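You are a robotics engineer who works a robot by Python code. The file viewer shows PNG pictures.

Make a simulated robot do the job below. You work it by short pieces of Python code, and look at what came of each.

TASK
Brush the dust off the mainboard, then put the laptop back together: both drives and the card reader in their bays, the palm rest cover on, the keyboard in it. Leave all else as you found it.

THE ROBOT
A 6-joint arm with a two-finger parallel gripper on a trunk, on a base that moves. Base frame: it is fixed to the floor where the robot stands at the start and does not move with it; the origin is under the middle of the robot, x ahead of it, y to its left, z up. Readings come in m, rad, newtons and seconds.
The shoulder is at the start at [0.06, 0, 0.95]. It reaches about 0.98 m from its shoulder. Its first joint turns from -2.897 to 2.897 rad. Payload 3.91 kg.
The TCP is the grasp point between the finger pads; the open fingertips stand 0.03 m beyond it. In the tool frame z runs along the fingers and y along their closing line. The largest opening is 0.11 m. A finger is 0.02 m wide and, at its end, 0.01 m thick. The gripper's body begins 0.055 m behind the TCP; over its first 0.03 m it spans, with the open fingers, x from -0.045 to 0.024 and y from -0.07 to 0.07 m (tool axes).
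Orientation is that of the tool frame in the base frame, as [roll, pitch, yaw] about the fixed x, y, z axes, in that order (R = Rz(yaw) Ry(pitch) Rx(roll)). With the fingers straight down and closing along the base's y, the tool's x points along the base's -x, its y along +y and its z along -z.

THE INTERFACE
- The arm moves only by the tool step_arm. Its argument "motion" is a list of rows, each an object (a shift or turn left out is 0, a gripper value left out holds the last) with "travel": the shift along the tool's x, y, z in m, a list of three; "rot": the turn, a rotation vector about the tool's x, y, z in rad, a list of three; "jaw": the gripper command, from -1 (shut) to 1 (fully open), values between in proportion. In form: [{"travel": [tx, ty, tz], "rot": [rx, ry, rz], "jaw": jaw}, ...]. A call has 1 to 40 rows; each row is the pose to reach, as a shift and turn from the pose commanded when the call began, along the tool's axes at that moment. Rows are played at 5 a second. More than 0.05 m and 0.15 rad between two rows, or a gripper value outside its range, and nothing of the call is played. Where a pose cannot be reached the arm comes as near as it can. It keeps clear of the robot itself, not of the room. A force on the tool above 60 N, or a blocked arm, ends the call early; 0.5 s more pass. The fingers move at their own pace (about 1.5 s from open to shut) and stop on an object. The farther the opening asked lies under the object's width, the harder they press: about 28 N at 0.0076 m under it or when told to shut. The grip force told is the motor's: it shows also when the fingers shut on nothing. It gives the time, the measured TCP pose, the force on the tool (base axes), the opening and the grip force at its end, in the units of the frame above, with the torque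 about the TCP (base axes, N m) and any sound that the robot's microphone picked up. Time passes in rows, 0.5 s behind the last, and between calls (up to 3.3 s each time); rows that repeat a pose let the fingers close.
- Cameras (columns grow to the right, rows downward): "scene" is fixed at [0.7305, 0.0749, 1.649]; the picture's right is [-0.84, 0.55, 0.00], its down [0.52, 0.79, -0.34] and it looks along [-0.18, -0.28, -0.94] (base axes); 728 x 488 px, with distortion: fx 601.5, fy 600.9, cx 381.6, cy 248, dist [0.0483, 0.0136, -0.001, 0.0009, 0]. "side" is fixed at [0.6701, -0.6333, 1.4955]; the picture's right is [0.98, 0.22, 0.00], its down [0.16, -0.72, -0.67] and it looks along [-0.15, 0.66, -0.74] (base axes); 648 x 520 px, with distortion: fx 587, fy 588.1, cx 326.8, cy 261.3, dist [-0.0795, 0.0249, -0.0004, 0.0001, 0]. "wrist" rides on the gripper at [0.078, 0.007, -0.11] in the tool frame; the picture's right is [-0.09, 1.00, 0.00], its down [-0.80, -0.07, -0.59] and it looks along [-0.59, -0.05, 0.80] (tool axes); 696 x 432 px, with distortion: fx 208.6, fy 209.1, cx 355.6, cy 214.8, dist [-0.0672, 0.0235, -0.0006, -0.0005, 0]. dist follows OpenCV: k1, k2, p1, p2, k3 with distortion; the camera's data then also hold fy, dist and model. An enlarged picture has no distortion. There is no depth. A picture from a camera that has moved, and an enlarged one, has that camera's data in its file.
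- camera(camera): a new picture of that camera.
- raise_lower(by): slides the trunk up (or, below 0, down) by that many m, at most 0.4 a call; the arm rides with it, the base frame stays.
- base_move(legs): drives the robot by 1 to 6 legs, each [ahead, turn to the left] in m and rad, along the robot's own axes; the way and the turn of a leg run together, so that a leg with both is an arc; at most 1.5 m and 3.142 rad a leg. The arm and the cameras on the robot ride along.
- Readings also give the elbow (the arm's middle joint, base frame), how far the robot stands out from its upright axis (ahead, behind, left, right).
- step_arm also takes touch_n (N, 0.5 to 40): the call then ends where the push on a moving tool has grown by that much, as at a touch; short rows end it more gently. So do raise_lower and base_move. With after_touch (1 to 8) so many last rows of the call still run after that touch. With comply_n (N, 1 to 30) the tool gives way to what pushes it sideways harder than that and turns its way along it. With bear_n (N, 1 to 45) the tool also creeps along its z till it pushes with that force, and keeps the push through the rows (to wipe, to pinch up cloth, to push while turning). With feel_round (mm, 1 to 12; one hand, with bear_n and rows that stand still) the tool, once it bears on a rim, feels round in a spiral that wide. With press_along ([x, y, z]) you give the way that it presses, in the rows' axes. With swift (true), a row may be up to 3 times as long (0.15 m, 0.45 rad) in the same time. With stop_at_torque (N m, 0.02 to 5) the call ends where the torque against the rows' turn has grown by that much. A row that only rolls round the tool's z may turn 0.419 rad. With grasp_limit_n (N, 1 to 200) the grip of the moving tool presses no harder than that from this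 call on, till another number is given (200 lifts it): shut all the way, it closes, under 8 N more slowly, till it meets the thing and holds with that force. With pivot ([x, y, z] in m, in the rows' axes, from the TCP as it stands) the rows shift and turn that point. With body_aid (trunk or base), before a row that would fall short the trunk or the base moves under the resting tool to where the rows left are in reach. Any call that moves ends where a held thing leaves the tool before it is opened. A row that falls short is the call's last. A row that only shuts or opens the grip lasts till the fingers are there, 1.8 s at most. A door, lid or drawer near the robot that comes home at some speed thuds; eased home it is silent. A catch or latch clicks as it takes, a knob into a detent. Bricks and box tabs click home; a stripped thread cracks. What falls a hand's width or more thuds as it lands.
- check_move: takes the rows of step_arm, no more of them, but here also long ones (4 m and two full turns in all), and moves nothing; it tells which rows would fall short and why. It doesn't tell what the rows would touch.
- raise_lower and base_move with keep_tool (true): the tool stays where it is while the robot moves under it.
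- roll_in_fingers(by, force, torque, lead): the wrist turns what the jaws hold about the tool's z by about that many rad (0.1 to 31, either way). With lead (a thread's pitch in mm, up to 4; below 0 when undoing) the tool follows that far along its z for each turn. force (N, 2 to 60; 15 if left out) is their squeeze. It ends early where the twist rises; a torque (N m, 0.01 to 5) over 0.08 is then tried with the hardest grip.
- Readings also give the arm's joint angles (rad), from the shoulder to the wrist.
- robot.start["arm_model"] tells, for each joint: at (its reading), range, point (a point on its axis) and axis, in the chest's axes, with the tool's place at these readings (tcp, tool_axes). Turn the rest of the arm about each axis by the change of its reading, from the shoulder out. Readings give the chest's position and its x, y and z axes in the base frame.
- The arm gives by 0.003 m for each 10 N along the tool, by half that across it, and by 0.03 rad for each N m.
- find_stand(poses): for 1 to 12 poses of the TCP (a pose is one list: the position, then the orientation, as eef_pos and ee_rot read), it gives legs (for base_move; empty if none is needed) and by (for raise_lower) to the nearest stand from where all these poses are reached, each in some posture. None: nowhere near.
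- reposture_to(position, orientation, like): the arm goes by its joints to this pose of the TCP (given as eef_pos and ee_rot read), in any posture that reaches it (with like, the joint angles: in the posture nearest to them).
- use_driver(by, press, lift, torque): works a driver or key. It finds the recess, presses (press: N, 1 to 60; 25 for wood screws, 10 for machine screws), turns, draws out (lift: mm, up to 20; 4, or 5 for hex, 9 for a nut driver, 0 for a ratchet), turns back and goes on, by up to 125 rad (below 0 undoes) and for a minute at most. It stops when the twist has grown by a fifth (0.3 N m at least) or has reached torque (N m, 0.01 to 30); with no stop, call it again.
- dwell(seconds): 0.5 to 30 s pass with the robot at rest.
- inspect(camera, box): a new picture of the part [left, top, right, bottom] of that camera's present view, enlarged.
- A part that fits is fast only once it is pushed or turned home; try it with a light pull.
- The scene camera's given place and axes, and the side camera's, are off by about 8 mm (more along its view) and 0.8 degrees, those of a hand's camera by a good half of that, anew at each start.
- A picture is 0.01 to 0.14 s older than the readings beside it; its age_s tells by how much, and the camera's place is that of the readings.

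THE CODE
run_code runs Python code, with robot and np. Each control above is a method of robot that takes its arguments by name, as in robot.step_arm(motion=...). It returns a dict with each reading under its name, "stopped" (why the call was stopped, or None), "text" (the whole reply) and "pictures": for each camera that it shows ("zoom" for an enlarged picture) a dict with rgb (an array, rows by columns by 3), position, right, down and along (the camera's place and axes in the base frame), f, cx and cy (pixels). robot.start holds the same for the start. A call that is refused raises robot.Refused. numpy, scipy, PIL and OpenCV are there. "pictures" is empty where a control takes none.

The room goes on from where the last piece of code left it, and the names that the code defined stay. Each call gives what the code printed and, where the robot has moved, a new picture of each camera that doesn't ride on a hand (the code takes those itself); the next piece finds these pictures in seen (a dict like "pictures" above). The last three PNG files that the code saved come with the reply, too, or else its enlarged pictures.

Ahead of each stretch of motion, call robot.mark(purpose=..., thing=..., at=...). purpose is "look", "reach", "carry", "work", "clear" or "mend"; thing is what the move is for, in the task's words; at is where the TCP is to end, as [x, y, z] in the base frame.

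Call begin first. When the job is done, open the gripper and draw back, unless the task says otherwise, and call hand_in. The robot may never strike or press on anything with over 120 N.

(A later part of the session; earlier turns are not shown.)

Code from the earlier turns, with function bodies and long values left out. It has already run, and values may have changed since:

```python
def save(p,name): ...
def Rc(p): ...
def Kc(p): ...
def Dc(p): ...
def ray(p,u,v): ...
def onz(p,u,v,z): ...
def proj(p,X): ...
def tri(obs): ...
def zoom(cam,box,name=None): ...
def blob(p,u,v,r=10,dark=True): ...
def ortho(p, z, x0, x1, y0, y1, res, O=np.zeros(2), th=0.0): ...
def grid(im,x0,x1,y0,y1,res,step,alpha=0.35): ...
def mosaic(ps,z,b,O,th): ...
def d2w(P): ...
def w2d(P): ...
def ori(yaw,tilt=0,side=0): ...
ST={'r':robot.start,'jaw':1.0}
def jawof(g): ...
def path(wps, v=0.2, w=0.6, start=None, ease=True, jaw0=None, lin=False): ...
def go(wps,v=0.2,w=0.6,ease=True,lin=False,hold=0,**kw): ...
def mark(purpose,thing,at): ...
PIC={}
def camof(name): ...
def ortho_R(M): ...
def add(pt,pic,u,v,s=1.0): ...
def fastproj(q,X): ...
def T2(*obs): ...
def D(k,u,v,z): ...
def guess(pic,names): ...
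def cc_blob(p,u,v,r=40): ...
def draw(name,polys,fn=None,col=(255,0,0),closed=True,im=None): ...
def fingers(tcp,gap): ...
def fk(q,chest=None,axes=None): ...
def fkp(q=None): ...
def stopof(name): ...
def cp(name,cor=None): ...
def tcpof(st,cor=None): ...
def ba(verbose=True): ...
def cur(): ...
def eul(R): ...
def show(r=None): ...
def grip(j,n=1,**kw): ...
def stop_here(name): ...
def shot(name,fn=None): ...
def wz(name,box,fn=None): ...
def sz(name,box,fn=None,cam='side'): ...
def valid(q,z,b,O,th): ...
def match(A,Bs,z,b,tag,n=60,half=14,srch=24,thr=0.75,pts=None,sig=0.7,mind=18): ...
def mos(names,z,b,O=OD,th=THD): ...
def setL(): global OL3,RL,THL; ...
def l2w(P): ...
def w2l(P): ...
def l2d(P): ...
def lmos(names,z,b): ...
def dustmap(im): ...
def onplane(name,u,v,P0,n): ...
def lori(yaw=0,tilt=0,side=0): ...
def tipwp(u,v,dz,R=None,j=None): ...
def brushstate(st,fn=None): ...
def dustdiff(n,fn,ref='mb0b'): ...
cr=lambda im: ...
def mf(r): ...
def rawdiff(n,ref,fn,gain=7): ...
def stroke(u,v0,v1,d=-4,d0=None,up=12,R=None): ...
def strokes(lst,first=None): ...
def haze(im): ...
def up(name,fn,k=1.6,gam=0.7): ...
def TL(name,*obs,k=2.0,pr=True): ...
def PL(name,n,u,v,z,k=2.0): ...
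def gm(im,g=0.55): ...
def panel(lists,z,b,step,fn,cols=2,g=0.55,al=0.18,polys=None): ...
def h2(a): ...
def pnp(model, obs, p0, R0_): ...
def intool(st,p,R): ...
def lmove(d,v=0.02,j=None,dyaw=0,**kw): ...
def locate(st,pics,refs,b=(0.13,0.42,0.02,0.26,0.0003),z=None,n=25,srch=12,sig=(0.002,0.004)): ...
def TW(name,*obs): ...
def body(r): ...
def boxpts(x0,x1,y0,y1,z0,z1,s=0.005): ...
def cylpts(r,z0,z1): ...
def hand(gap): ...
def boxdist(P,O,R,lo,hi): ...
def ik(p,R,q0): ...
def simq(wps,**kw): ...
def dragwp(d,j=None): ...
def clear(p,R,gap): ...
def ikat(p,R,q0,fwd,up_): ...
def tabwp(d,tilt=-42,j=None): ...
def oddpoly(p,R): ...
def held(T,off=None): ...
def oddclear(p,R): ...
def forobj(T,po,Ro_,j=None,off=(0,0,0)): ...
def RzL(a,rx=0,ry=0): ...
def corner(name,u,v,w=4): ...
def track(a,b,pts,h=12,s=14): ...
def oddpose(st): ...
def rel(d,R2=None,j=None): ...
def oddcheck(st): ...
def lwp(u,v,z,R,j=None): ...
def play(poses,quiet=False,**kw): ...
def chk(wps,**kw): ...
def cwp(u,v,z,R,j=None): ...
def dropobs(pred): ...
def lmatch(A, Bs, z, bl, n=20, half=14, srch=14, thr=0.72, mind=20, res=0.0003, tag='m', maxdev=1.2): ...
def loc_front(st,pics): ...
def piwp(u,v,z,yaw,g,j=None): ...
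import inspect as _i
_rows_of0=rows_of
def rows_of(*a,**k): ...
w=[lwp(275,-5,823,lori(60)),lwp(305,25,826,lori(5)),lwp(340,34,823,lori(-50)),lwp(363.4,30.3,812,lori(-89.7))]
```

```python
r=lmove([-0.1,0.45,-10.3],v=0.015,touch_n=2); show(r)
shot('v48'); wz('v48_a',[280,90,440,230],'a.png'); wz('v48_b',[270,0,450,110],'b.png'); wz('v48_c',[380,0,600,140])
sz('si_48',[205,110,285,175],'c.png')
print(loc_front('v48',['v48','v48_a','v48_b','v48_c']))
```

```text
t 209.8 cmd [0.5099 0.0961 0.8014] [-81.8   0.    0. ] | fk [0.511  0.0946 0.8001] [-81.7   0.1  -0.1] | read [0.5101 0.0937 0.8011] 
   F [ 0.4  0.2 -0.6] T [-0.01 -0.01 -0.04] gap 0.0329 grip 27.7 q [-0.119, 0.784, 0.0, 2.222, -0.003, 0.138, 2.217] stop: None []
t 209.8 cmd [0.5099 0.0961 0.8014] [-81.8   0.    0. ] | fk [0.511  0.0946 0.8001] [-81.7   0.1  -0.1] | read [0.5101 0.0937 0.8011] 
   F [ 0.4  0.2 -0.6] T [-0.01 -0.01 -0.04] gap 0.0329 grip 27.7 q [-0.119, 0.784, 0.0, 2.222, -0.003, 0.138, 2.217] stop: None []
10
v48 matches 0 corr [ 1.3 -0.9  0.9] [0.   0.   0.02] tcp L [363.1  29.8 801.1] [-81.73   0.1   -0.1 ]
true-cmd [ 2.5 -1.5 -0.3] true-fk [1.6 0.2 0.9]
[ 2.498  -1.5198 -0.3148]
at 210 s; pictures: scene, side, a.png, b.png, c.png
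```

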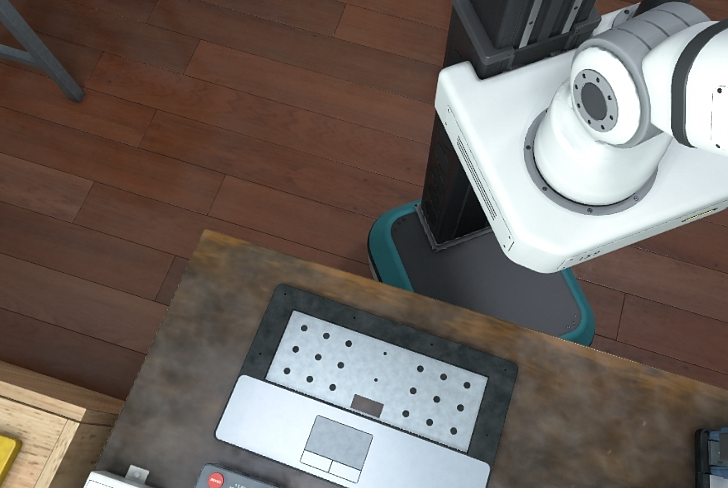

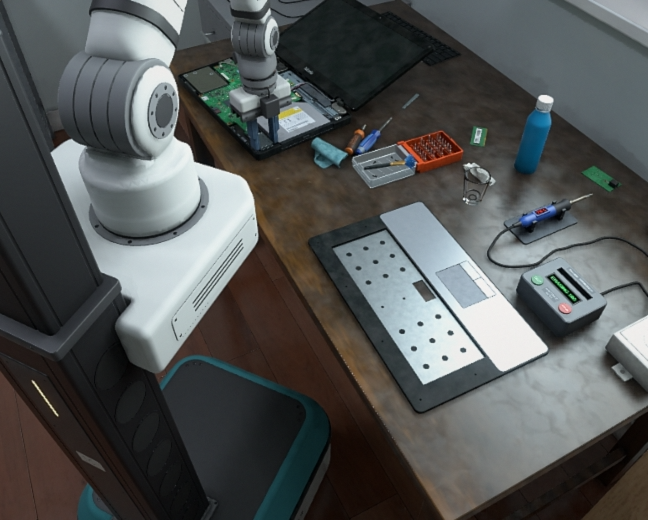

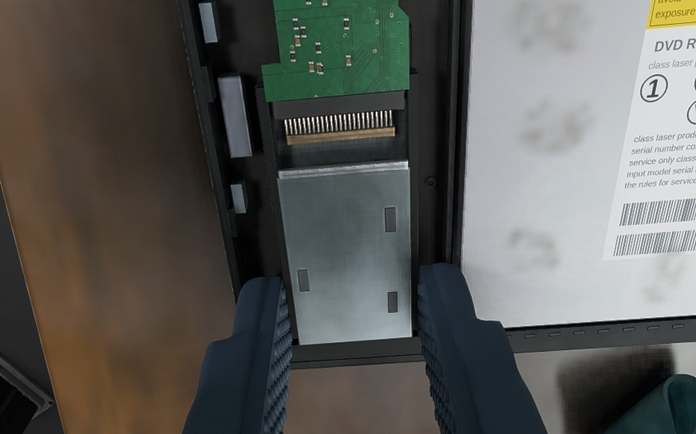

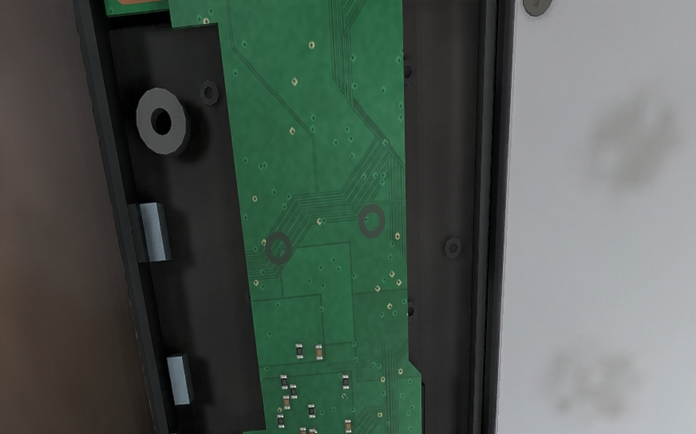

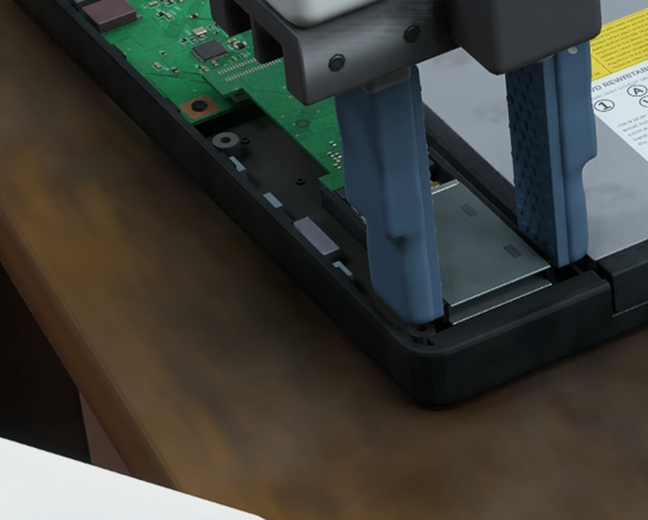

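```python
panel([['v48','v48_a','v48_b']],0.7740,(0.235,0.39,-0.005,0.065,0.00012),0.01,'a.png',cols=1)
panel([['v48','v48_a','v48_b']],0.7675,(0.235,0.39,-0.005,0.065,0.00012),0.01,'b.png',cols=1)
panel([['si_48']],0.7740,(0.235,0.39,-0.005,0.065,0.00012),0.01,'c.png',cols=1)
```

```text
at 210 s; pictures: a.png, b.png, c.png
```

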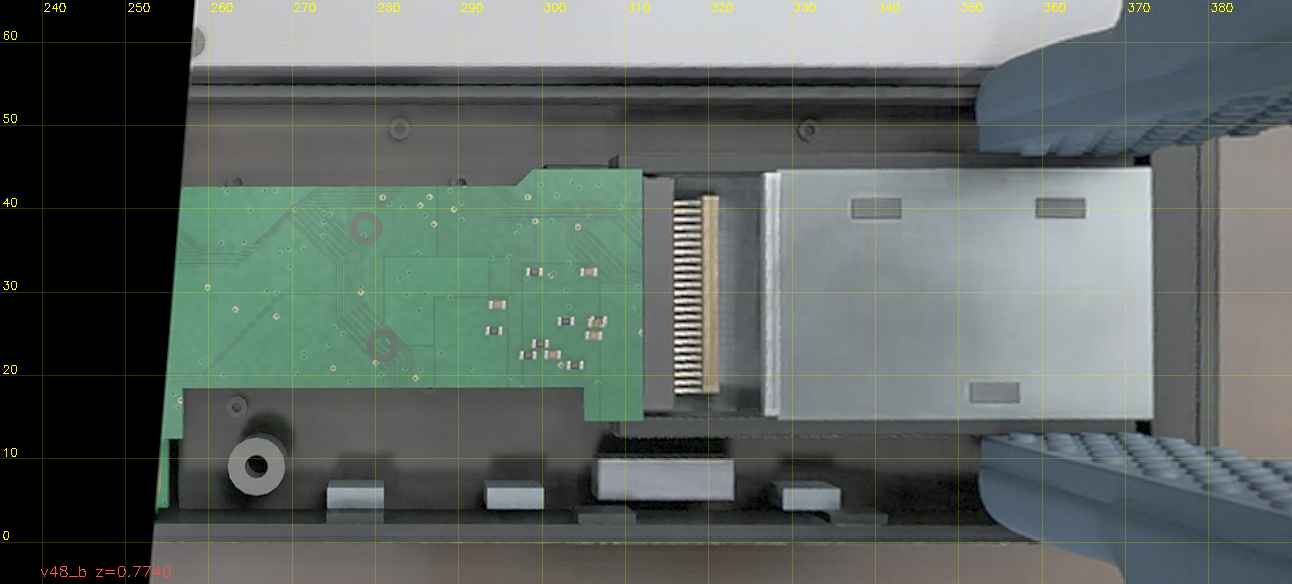

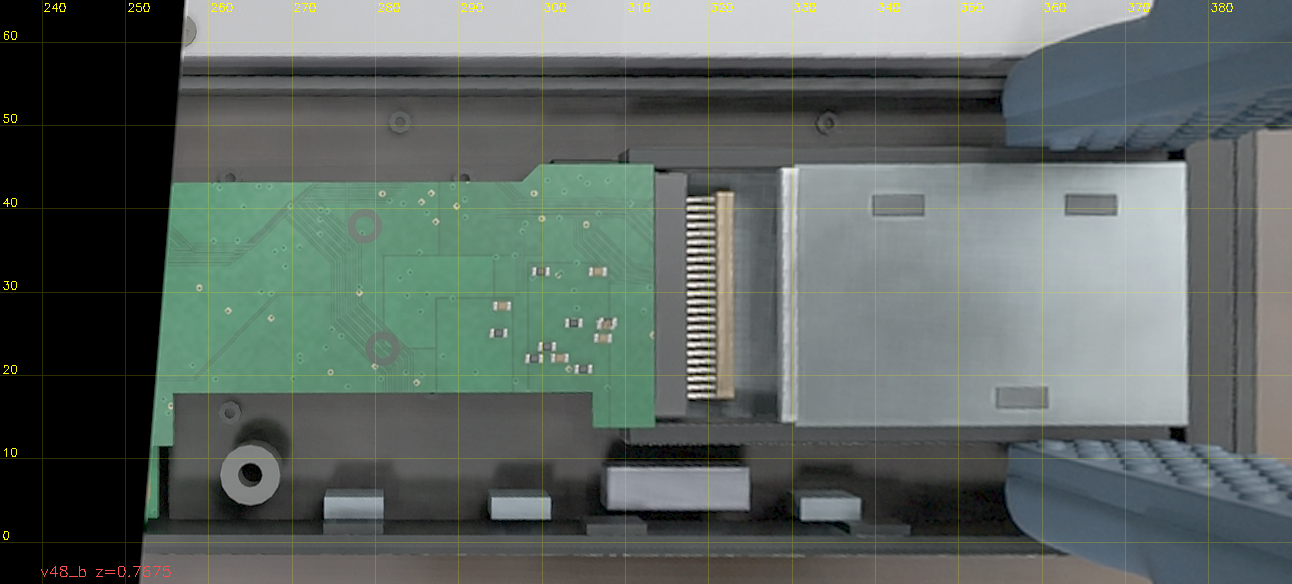

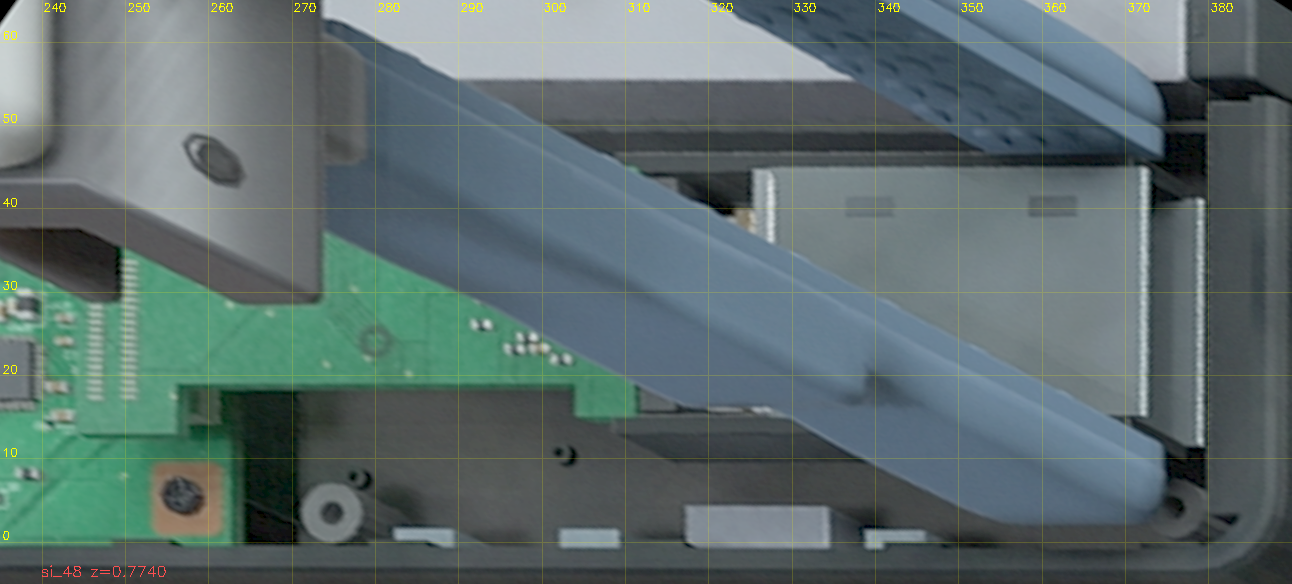

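```python
r=lmove([0.2,1.4,-0.1],v=0.01,touch_n=2); show(r)
shot('v49'); wz('v49_a',[280,90,440,230]); wz('v49_b',[270,0,450,110]); wz('v49_c',[380,0,600,140])
sz('si_49',[205,110,285,175])
print(loc_front('v49',['v49','v49_a','v49_b','v49_c']))
panel([['v49','v49_a','v49_b'],['si_49']],0.7740,(0.235,0.39,-0.005,0.065,0.00012),0.01,'a.png',cols=1)
```

```text
t 210.7 cmd [0.5099 0.0975 0.8013] [-81.8   0.    0. ] | fk [0.5118 0.0961 0.7999] [-81.8   0.1  -0.2] | read [0.5102 0.0965 0.7994] 
   F [-0.2  0.5  0.1] T [-0.01 -0.   -0.01] gap 0.0329 grip 28.0 q [-0.115, 0.785, 0.0, 2.22, -0.002, 0.14, 2.213] stop: None []
t 210.7 cmd [0.5099 0.0975 0.8013] [-81.8   0.    0. ] | fk [0.5118 0.0961 0.7999] [-81.8   0.1  -0.2] | read [0.5102 0.0965 0.7994] 
   F [-0.2  0.5  0.1] T [-0.01 -0.   -0.01] gap 0.0329 grip 28.0 q [-0.115, 0.785, 0.0, 2.22, -0.002, 0.14, 2.213] stop: None []
14
v49 matches 0 corr [ 0.9 -0.6  0.6] [0.   0.   0.02] tcp L [363.6  31.2 800.5] [-81.78   0.13  -0.16]
true-cmd [ 2.8 -1.5 -0.8] true-fk [1.1 0.2 0.6]
[ 2.8188 -1.5409 -0.8068]
at 211 s; pictures: scene, side, a.png
```

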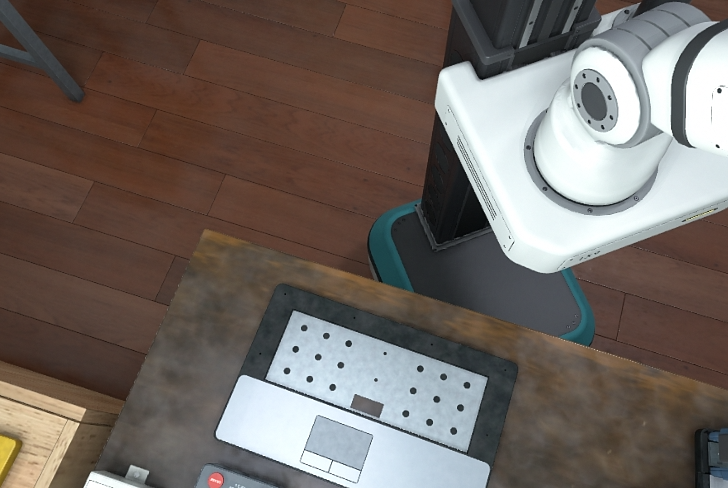

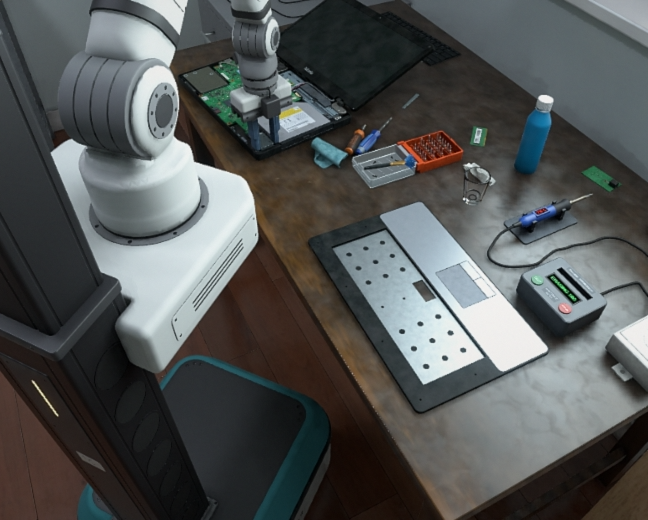

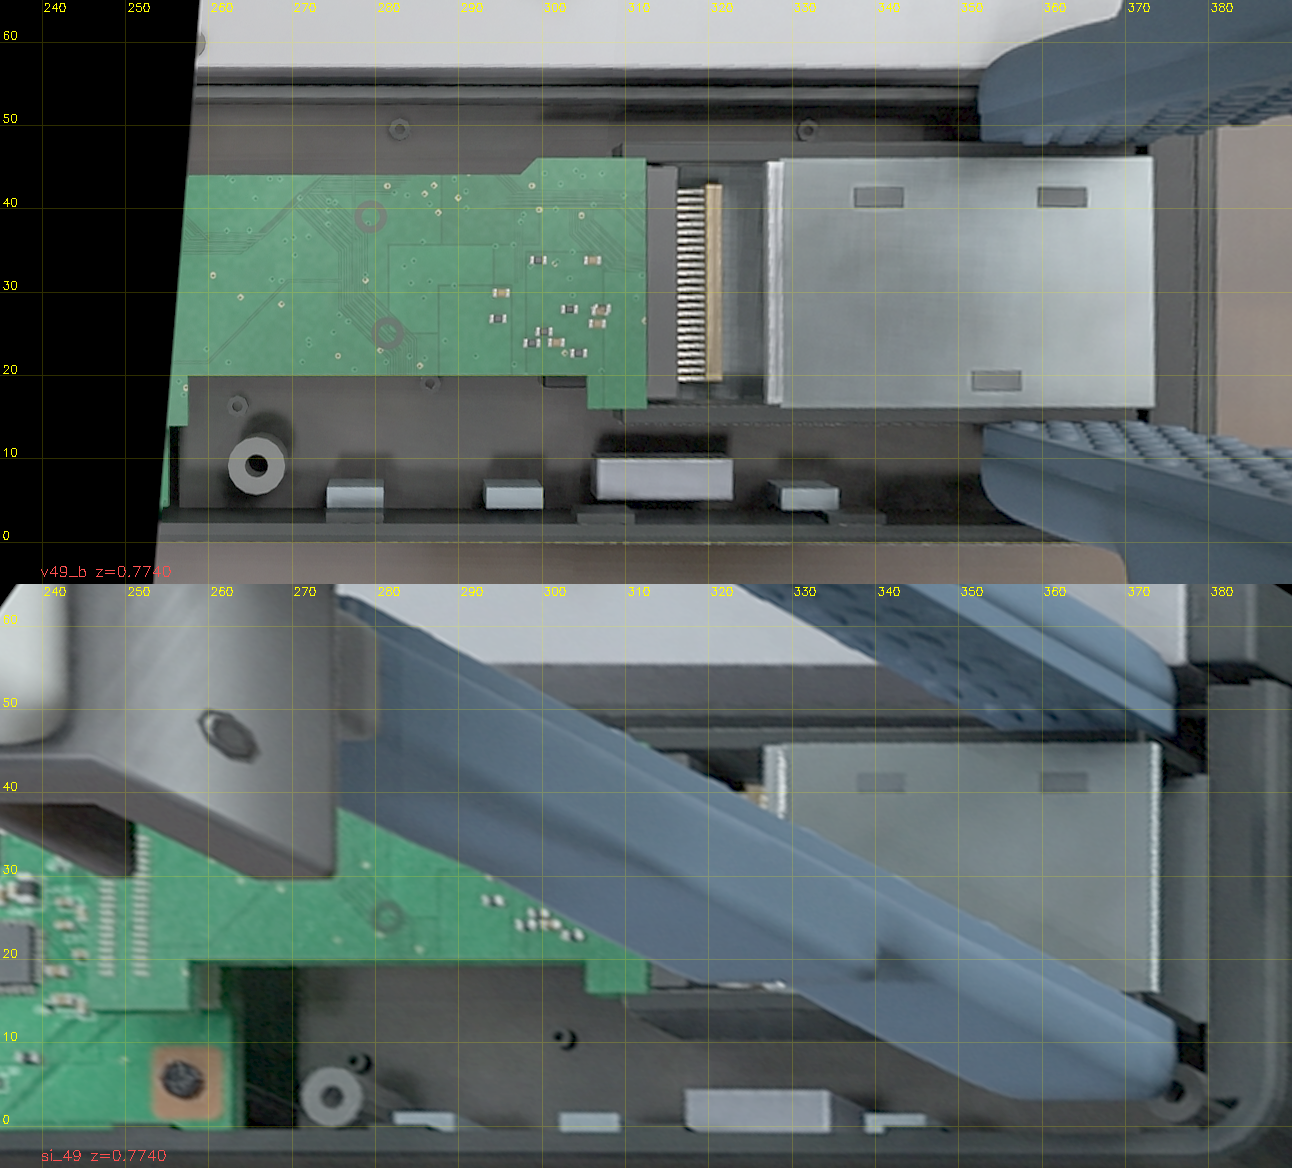

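```python
mark('clear','card reader',lwp(363.4,31,815,lori(-89.7))[0])
r=lmove([0,0,0.6],v=0.01,j=jawof(0.0368),hold=3); show(r)
shot('v50'); wz('v50_a',[280,90,440,230]); wz('v50_b',[270,0,450,110]); wz('v50_c',[380,0,600,140])
sz('si_50',[205,110,285,175],'c.png')
print(loc_front('v50',['v50','v50_a','v50_b','v50_c']))
panel([['v50','v50_a','v50_b'],['si_50']],0.7725,(0.235,0.39,-0.005,0.065,0.00012),0.01,'a.png',cols=1)
```

```text
t 211.6 cmd [0.5099 0.0975 0.8019] [-81.8   0.    0. ] | fk [0.5112 0.0966 0.8019] [-81.9   0.1  -0.1] | read [0.5117 0.0966 0.8013] 
   F [-0.1  0.7  0.3] T [0.01 0.01 0.02] gap 0.0368 grip 0.0 q [-0.115, 0.78, 0.0, 2.22, -0.003, 0.143, 2.215] stop: None ['mean force: [-0.24, 0.23, -0.07]']
t 211.6 cmd [0.5099 0.0975 0.8019] [-81.8   0.    0. ] | fk [0.5112 0.0966 0.8019] [-81.9   0.1  -0.1] | read [0.5117 0.0966 0.8013] 
   F [-0.1  0.7  0.3] T [0.01 0.01 0.02] gap 0.0368 grip 0.0 q [-0.115, 0.78, 0.0, 2.22, -0.003, 0.143, 2.215] stop: None ['mean force: [-0.24, 0.23, -0.07]']
10
v50 matches 0 corr [ 0.9 -1.3  0. ] [-0.   -0.    0.01] tcp L [363.5  31.3 801.9] [-81.85   0.07  -0.05]
true-cmd [ 2.7 -1.4  0. ] true-fk [ 1.5 -0.3  0. ]
[ 2.6598 -1.4007  0.0387]
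at 212 s; pictures: scene, side, c.png, a.png
```

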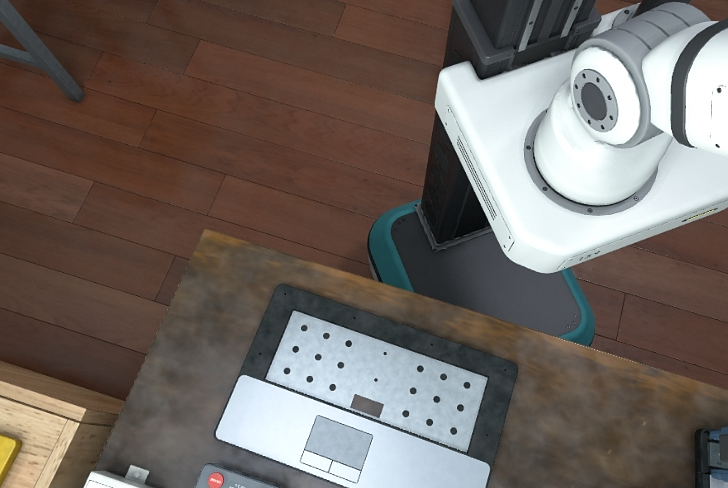

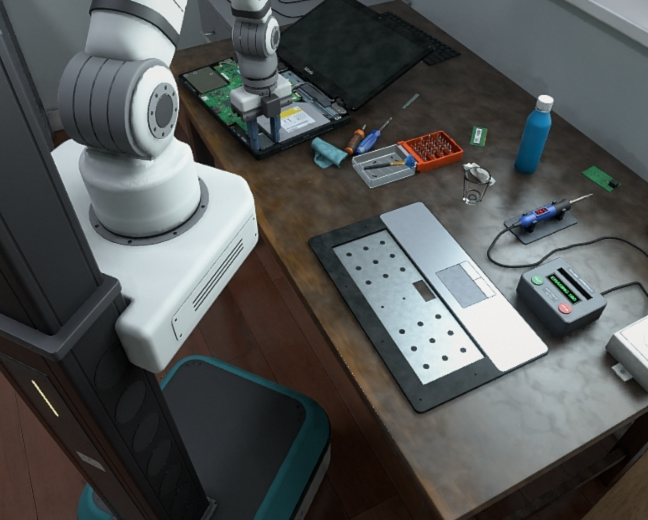

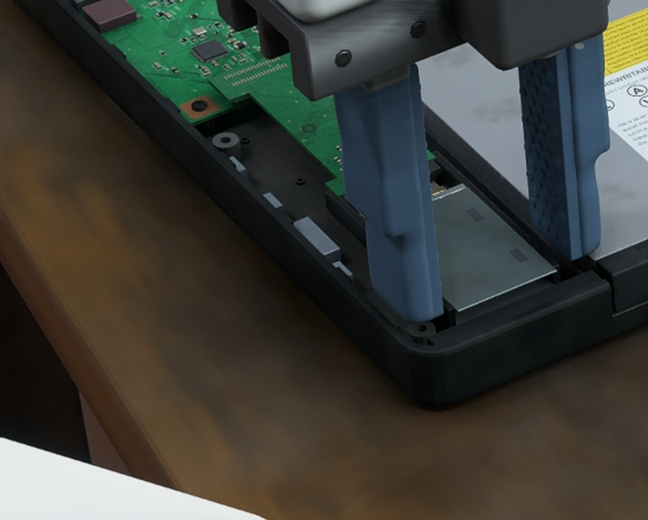

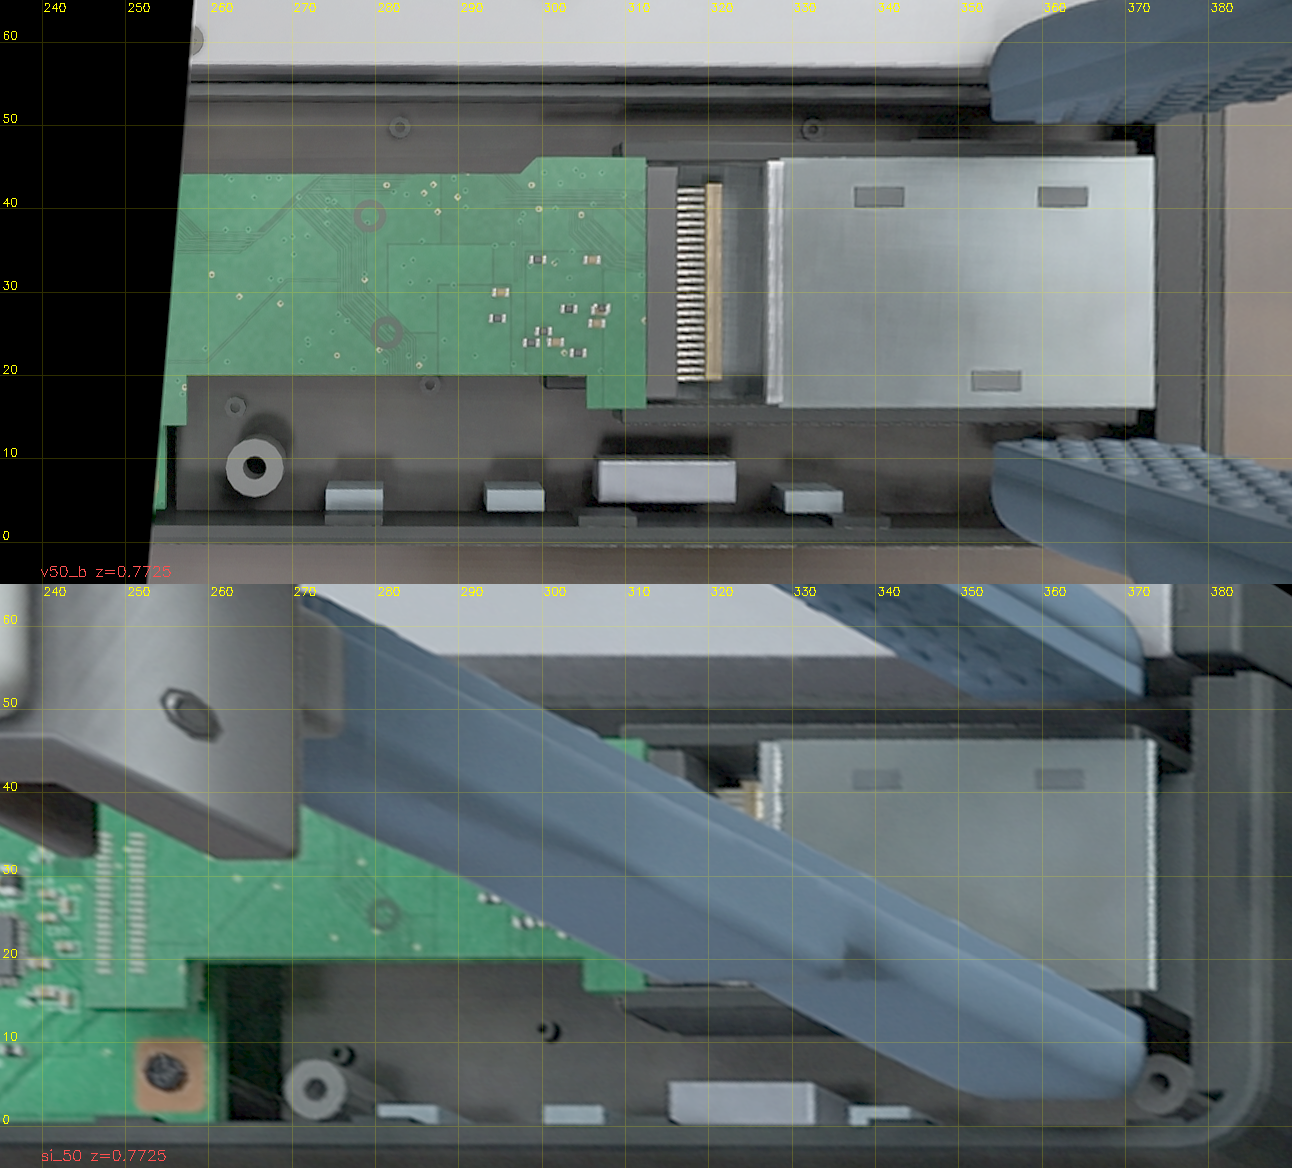

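```python
OFFL=np.array([2.7,-1.0,0.0])
R_=lori(-89.7)
w=[lwp(362,31.3,812,R_,jawof(0.0368)),lwp(340,30.5,821,R_,jawof(0.028)),lwp(275,28.5,820,R_,-1),lwp(253,27.5,810,R_,-1)]
mark('reach','card reader',lwp(253,27.5,802.5,R_)[0])
if chk(w):
    r=go(w,v=0.09); show(r)
shot('v51'); wz('v51_a',[280,90,440,230],'a.png'); wz('v51_b',[230,0,480,160])
sz('si_51',[205,110,285,175],'c.png')
print(loc_front('v51',['v51','v51_a','v51_b']))
panel([['v51','v51_a'],['si_51']],0.7725,(0.225,0.39,-0.005,0.065,0.00012),0.01,'b.png',cols=1)
```

```text
every row is in reach
t 214.0 cmd [0.401  0.0781 0.81  ] [-81.8   0.    0. ] | fk [0.4018 0.0774 0.8095] [-81.7   0.3  -0. ] | read [0.4017 0.078  0.8099] 
   F [-0.6 -1.1  0.3] T [ 0.01 -0.01 -0.01] gap 0.0 grip 22.5 q [-0.311, 0.824, 0.0, 2.0, -0.009, 0.321, 2.414] stop: None []
t 214.0 cmd [0.401  0.0781 0.81  ] [-81.8   0.    0. ] | fk [0.4018 0.0774 0.8095] [-81.7   0.3  -0. ] | read [0.4017 0.078  0.8099] 
   F [-0.6 -1.1  0.3] T [ 0.01 -0.01 -0.01] gap 0.0 grip 22.5 q [-0.311, 0.824, 0.0, 2.0, -0.009, 0.321, 2.414] stop: None []
265
v51 matches 0 corr [ 1.3 -1.   0.2] [ 0.   -0.01 -0.13] tcp L [252.6  27.8 809.7] [-81.84   0.27  -0.01]
true-cmd [ 2.3 -0.7 -0.3] true-fk [1.6 0.1 0.2]
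[ 2.3064 -0.6745 -0.3014]
at 214 s; pictures: scene, side, a.png, c.png, b.png
```

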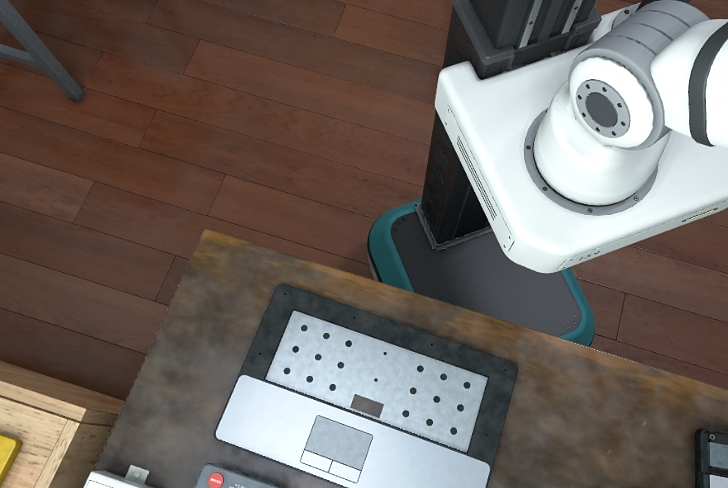

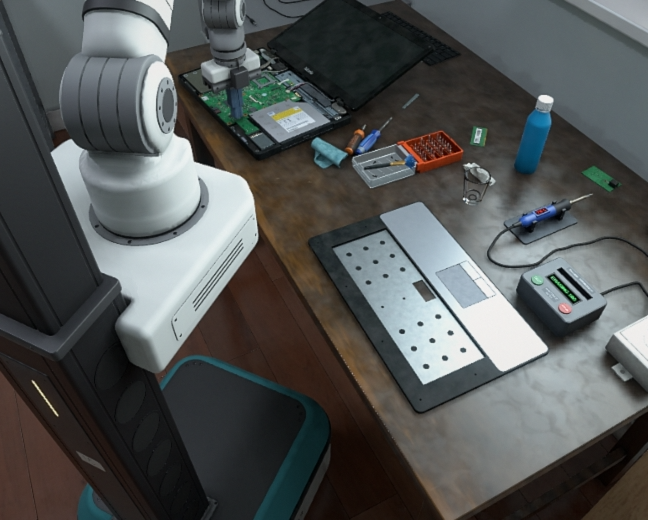

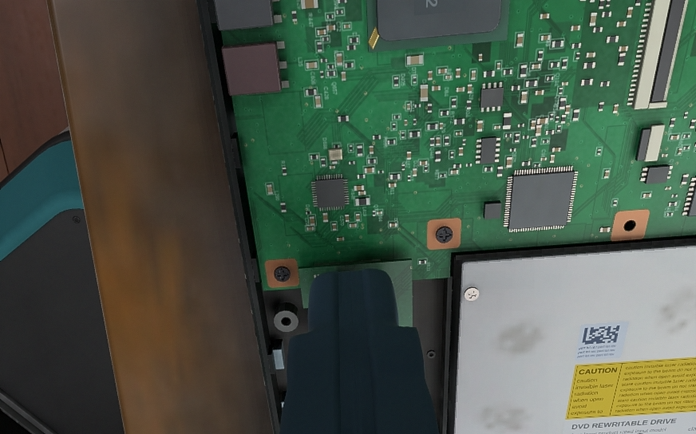

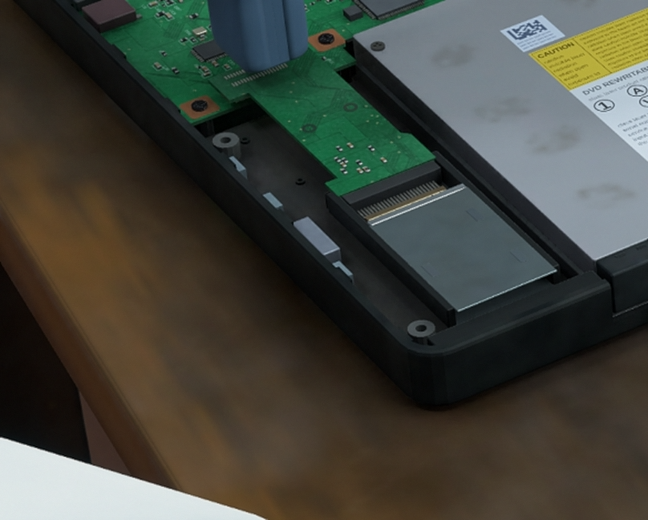

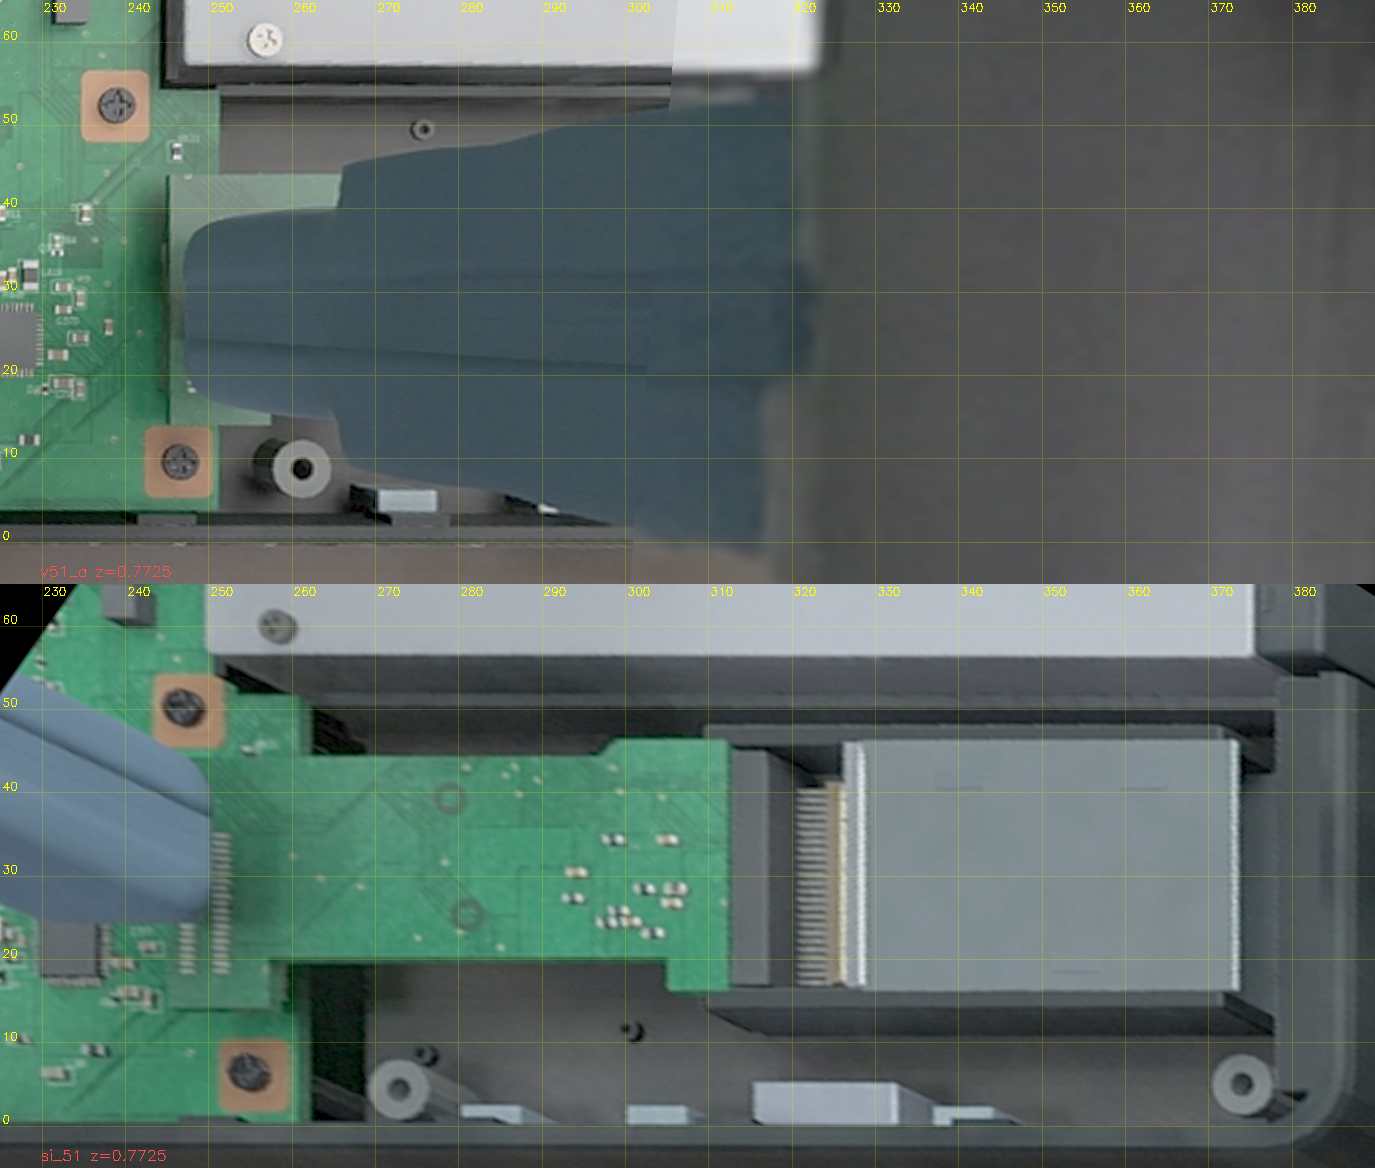

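```python
mark('work','card reader',lwp(253,27.5,801,R_)[0])
r=lmove([0.5,0,-13],v=0.01,touch_n=9); show(r); print(r['text'][:600])
shot('v52'); wz('v52_a',[280,90,440,230]); wz('v52_b',[230,0,480,160])
sz('si_52',[205,110,285,175],'c.png')
print(loc_front('v52',['v52','v52_a','v52_b']))
panel([['v52','v52_a'],['si_52']],0.7725,(0.225,0.39,-0.005,0.065,0.00012),0.01,'b.png',cols=1)
```

```text
t 216.3 cmd [0.4029 0.0787 0.8018] [-81.8   0.1   0. ] | fk [0.4029 0.0787 0.8018] [-81.8   0.1   0. ] | read [0.4023 0.0779 0.8018] 
   F [-0.5 -0.5  1.8] T [ 0.02  0.09 -0.04] gap 0.0 grip 21.7 q [-0.307, 0.841, 0.0, 1.997, -0.007, 0.305, 2.41] stop: stopped in row 9: the force on the tool changed by as much as was asked; the commanded pose now lies on the row's line, as far along as the tool got ['heard: snap', "stopped in row 9: the force on the tool changed by as much as was asked; the commanded pose now lies on the row's line, as far along as the tool got"]
t 216.3 cmd [0.4029 0.0787 0.8018] [-81.8   0.1   0. ] | fk [0.4029 0.0787 0.8018] [-81.8   0.1   0. ] | read [0.4023 0.0779 0.8018] 
   F [-0.5 -0.5  1.8] T [ 0.02  0.09 -0.04] gap 0.0 grip 21.7 q [-0.307, 0.841, 0.0, 1.997, -0.007, 0.305, 2.41] stop: stopped in row 9: the force on the tool changed by as much as was asked; the commanded pose now lies on the row's line, as far along as the tool got ['heard: snap', "stopped in row 9: the force on the tool changed by as much as was asked; the commanded pose now lies on the row's line, as far along as the tool got"]
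t: 216.3
eef_pos: [0.2565, 0.3747, 0.8018]
ee_rot: [-3.142, 0.002, 2.404]
wrist_force: [-0.7, 0.1, 1.8]
ft_torque: [0.08, 0.04, -0.04]
finger_gap: 0.0
grip_force: 21.7
joint angles: [-0.307, 0.841, 0.0, 1.997, -0.007, 0.305, 2.41]
elbow: [0.2697, 0.2272, 1.3511]
joints allow a turn about the tool's z of: [0.524, -5.411]
trunk travel left (down, up): [-0.535, 0.075]
robot x, y, heading: [0.2902, -0.1515, 1.356]
stands out: [0.577, 0.26, 0.263, 0.263]
chest position: [0.2893, -0.1515, 1.11]
chest axes: [[0.2097, 0.9778, -0.0002], [-0.9778, 0.2097, -0.0001], [-0.0001, 0.0003, 1.0]]
heard: snap
st
269
v52 matches 0 corr [ 0.4 -0.8  0.1] [ 0.01 -0.03 -0.02] tcp L [253.   28.5 801.9] [-81.84   0.16   0.05]
true-cmd [ 0.8 -0.3  0.1] true-fk [ 0.8 -0.3  0.1]
[ 0.795  -0.3013  0.0801]
at 216 s; pictures: scene, side, c.png, b.png
```

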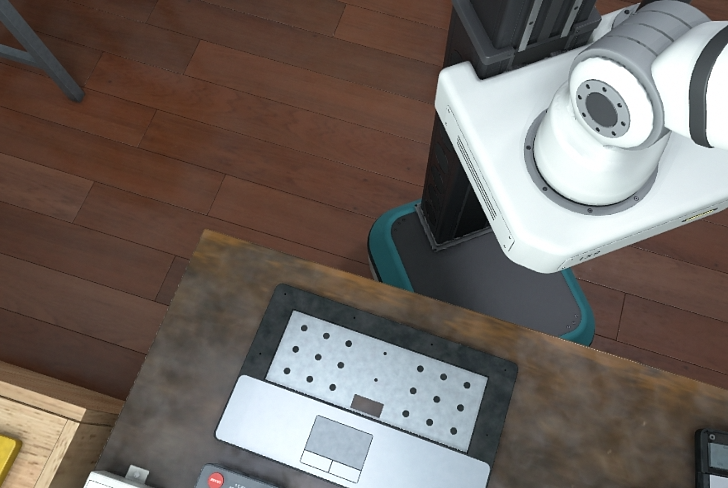

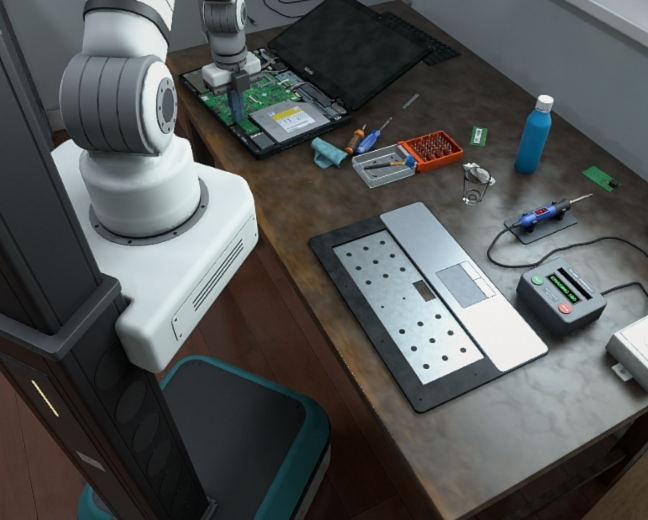

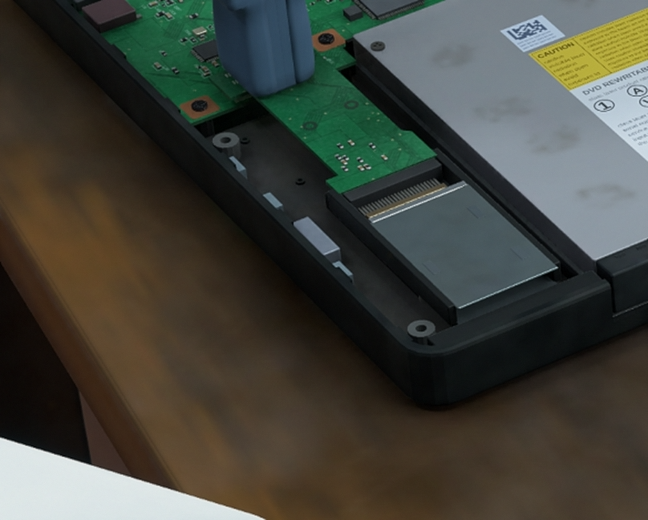

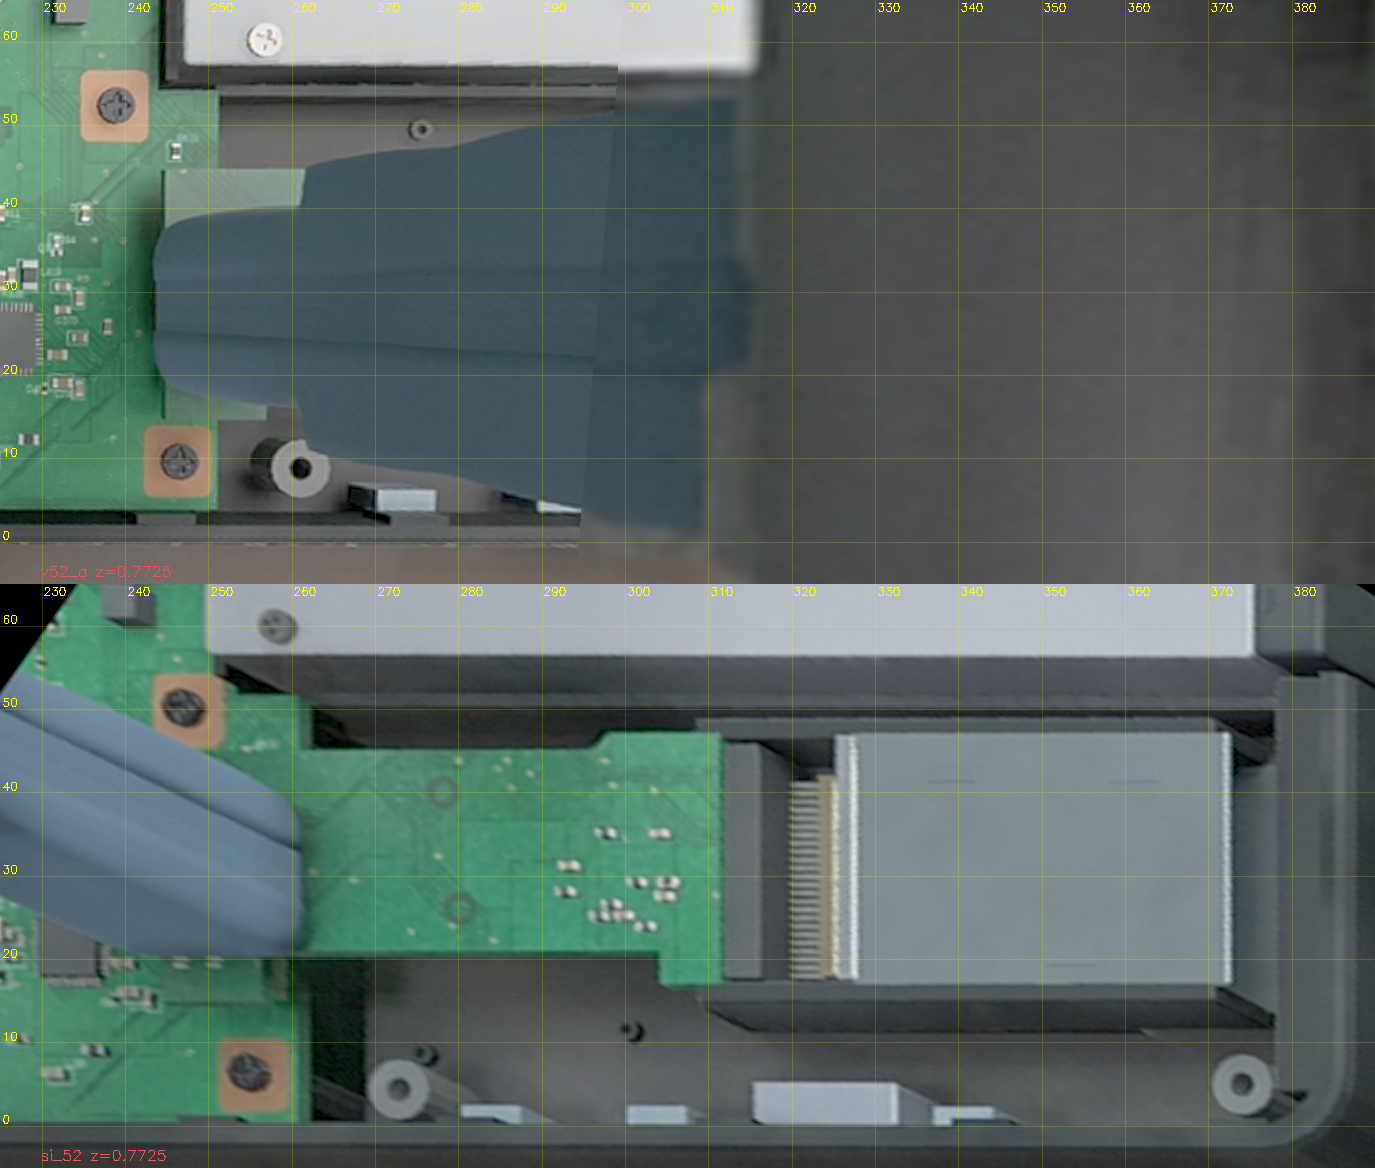

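```python
print(ST.keys() if isinstance(ST,dict) else type(ST))
def scan(o,name,depth=0):
    if isinstance(o,dict):
        if 'text' in o and isinstance(o['text'],str):
            t=o['text']; print(name, [l for l in t.split('\n') if l.startswith('t:') or 'heard' in l])
        elif depth<2:
            for k,v in list(o.items())[:400]: scan(v,f'{name}[{k}]',depth+1)
    elif isinstance(o,(list,tuple)) and depth<2:
        for i,v in enumerate(o[:400]): scan(v,f'{name}[{i}]',depth+1)
for k,v in list(globals().items()):
    if k in('PIC','PTS','OBS','__builtins__'): continue
    scan(v,k)
print(PIC['v52'].keys())
```

```text
dict_keys(['r', 'jaw', 'cmd'])
r ['t: 216.3', 'heard: snap']
ST[r] ['t: 216.3', 'heard: snap']
dict_keys(['position', 'right', 'down', 'along', 'f', 'cx', 'cy', 'fy', 'dist', 'model', 'age_s', 'rgb'])
at 216 s; pictures: none, as the robot has not moved
```

```python
sz('si_52L',[170,45,350,165],'c.png')
up('v52','a.png',1.8)
panel([['v21','v21_hd'],['v33','v33_l','v33_mb','v33_r','v33_o']],0.7685,(-0.01,0.40,-0.01,0.26,0.0004),0.02,'b.png',cols=1)
```

```text
at 216 s; pictures: c.png, a.png, b.png
```

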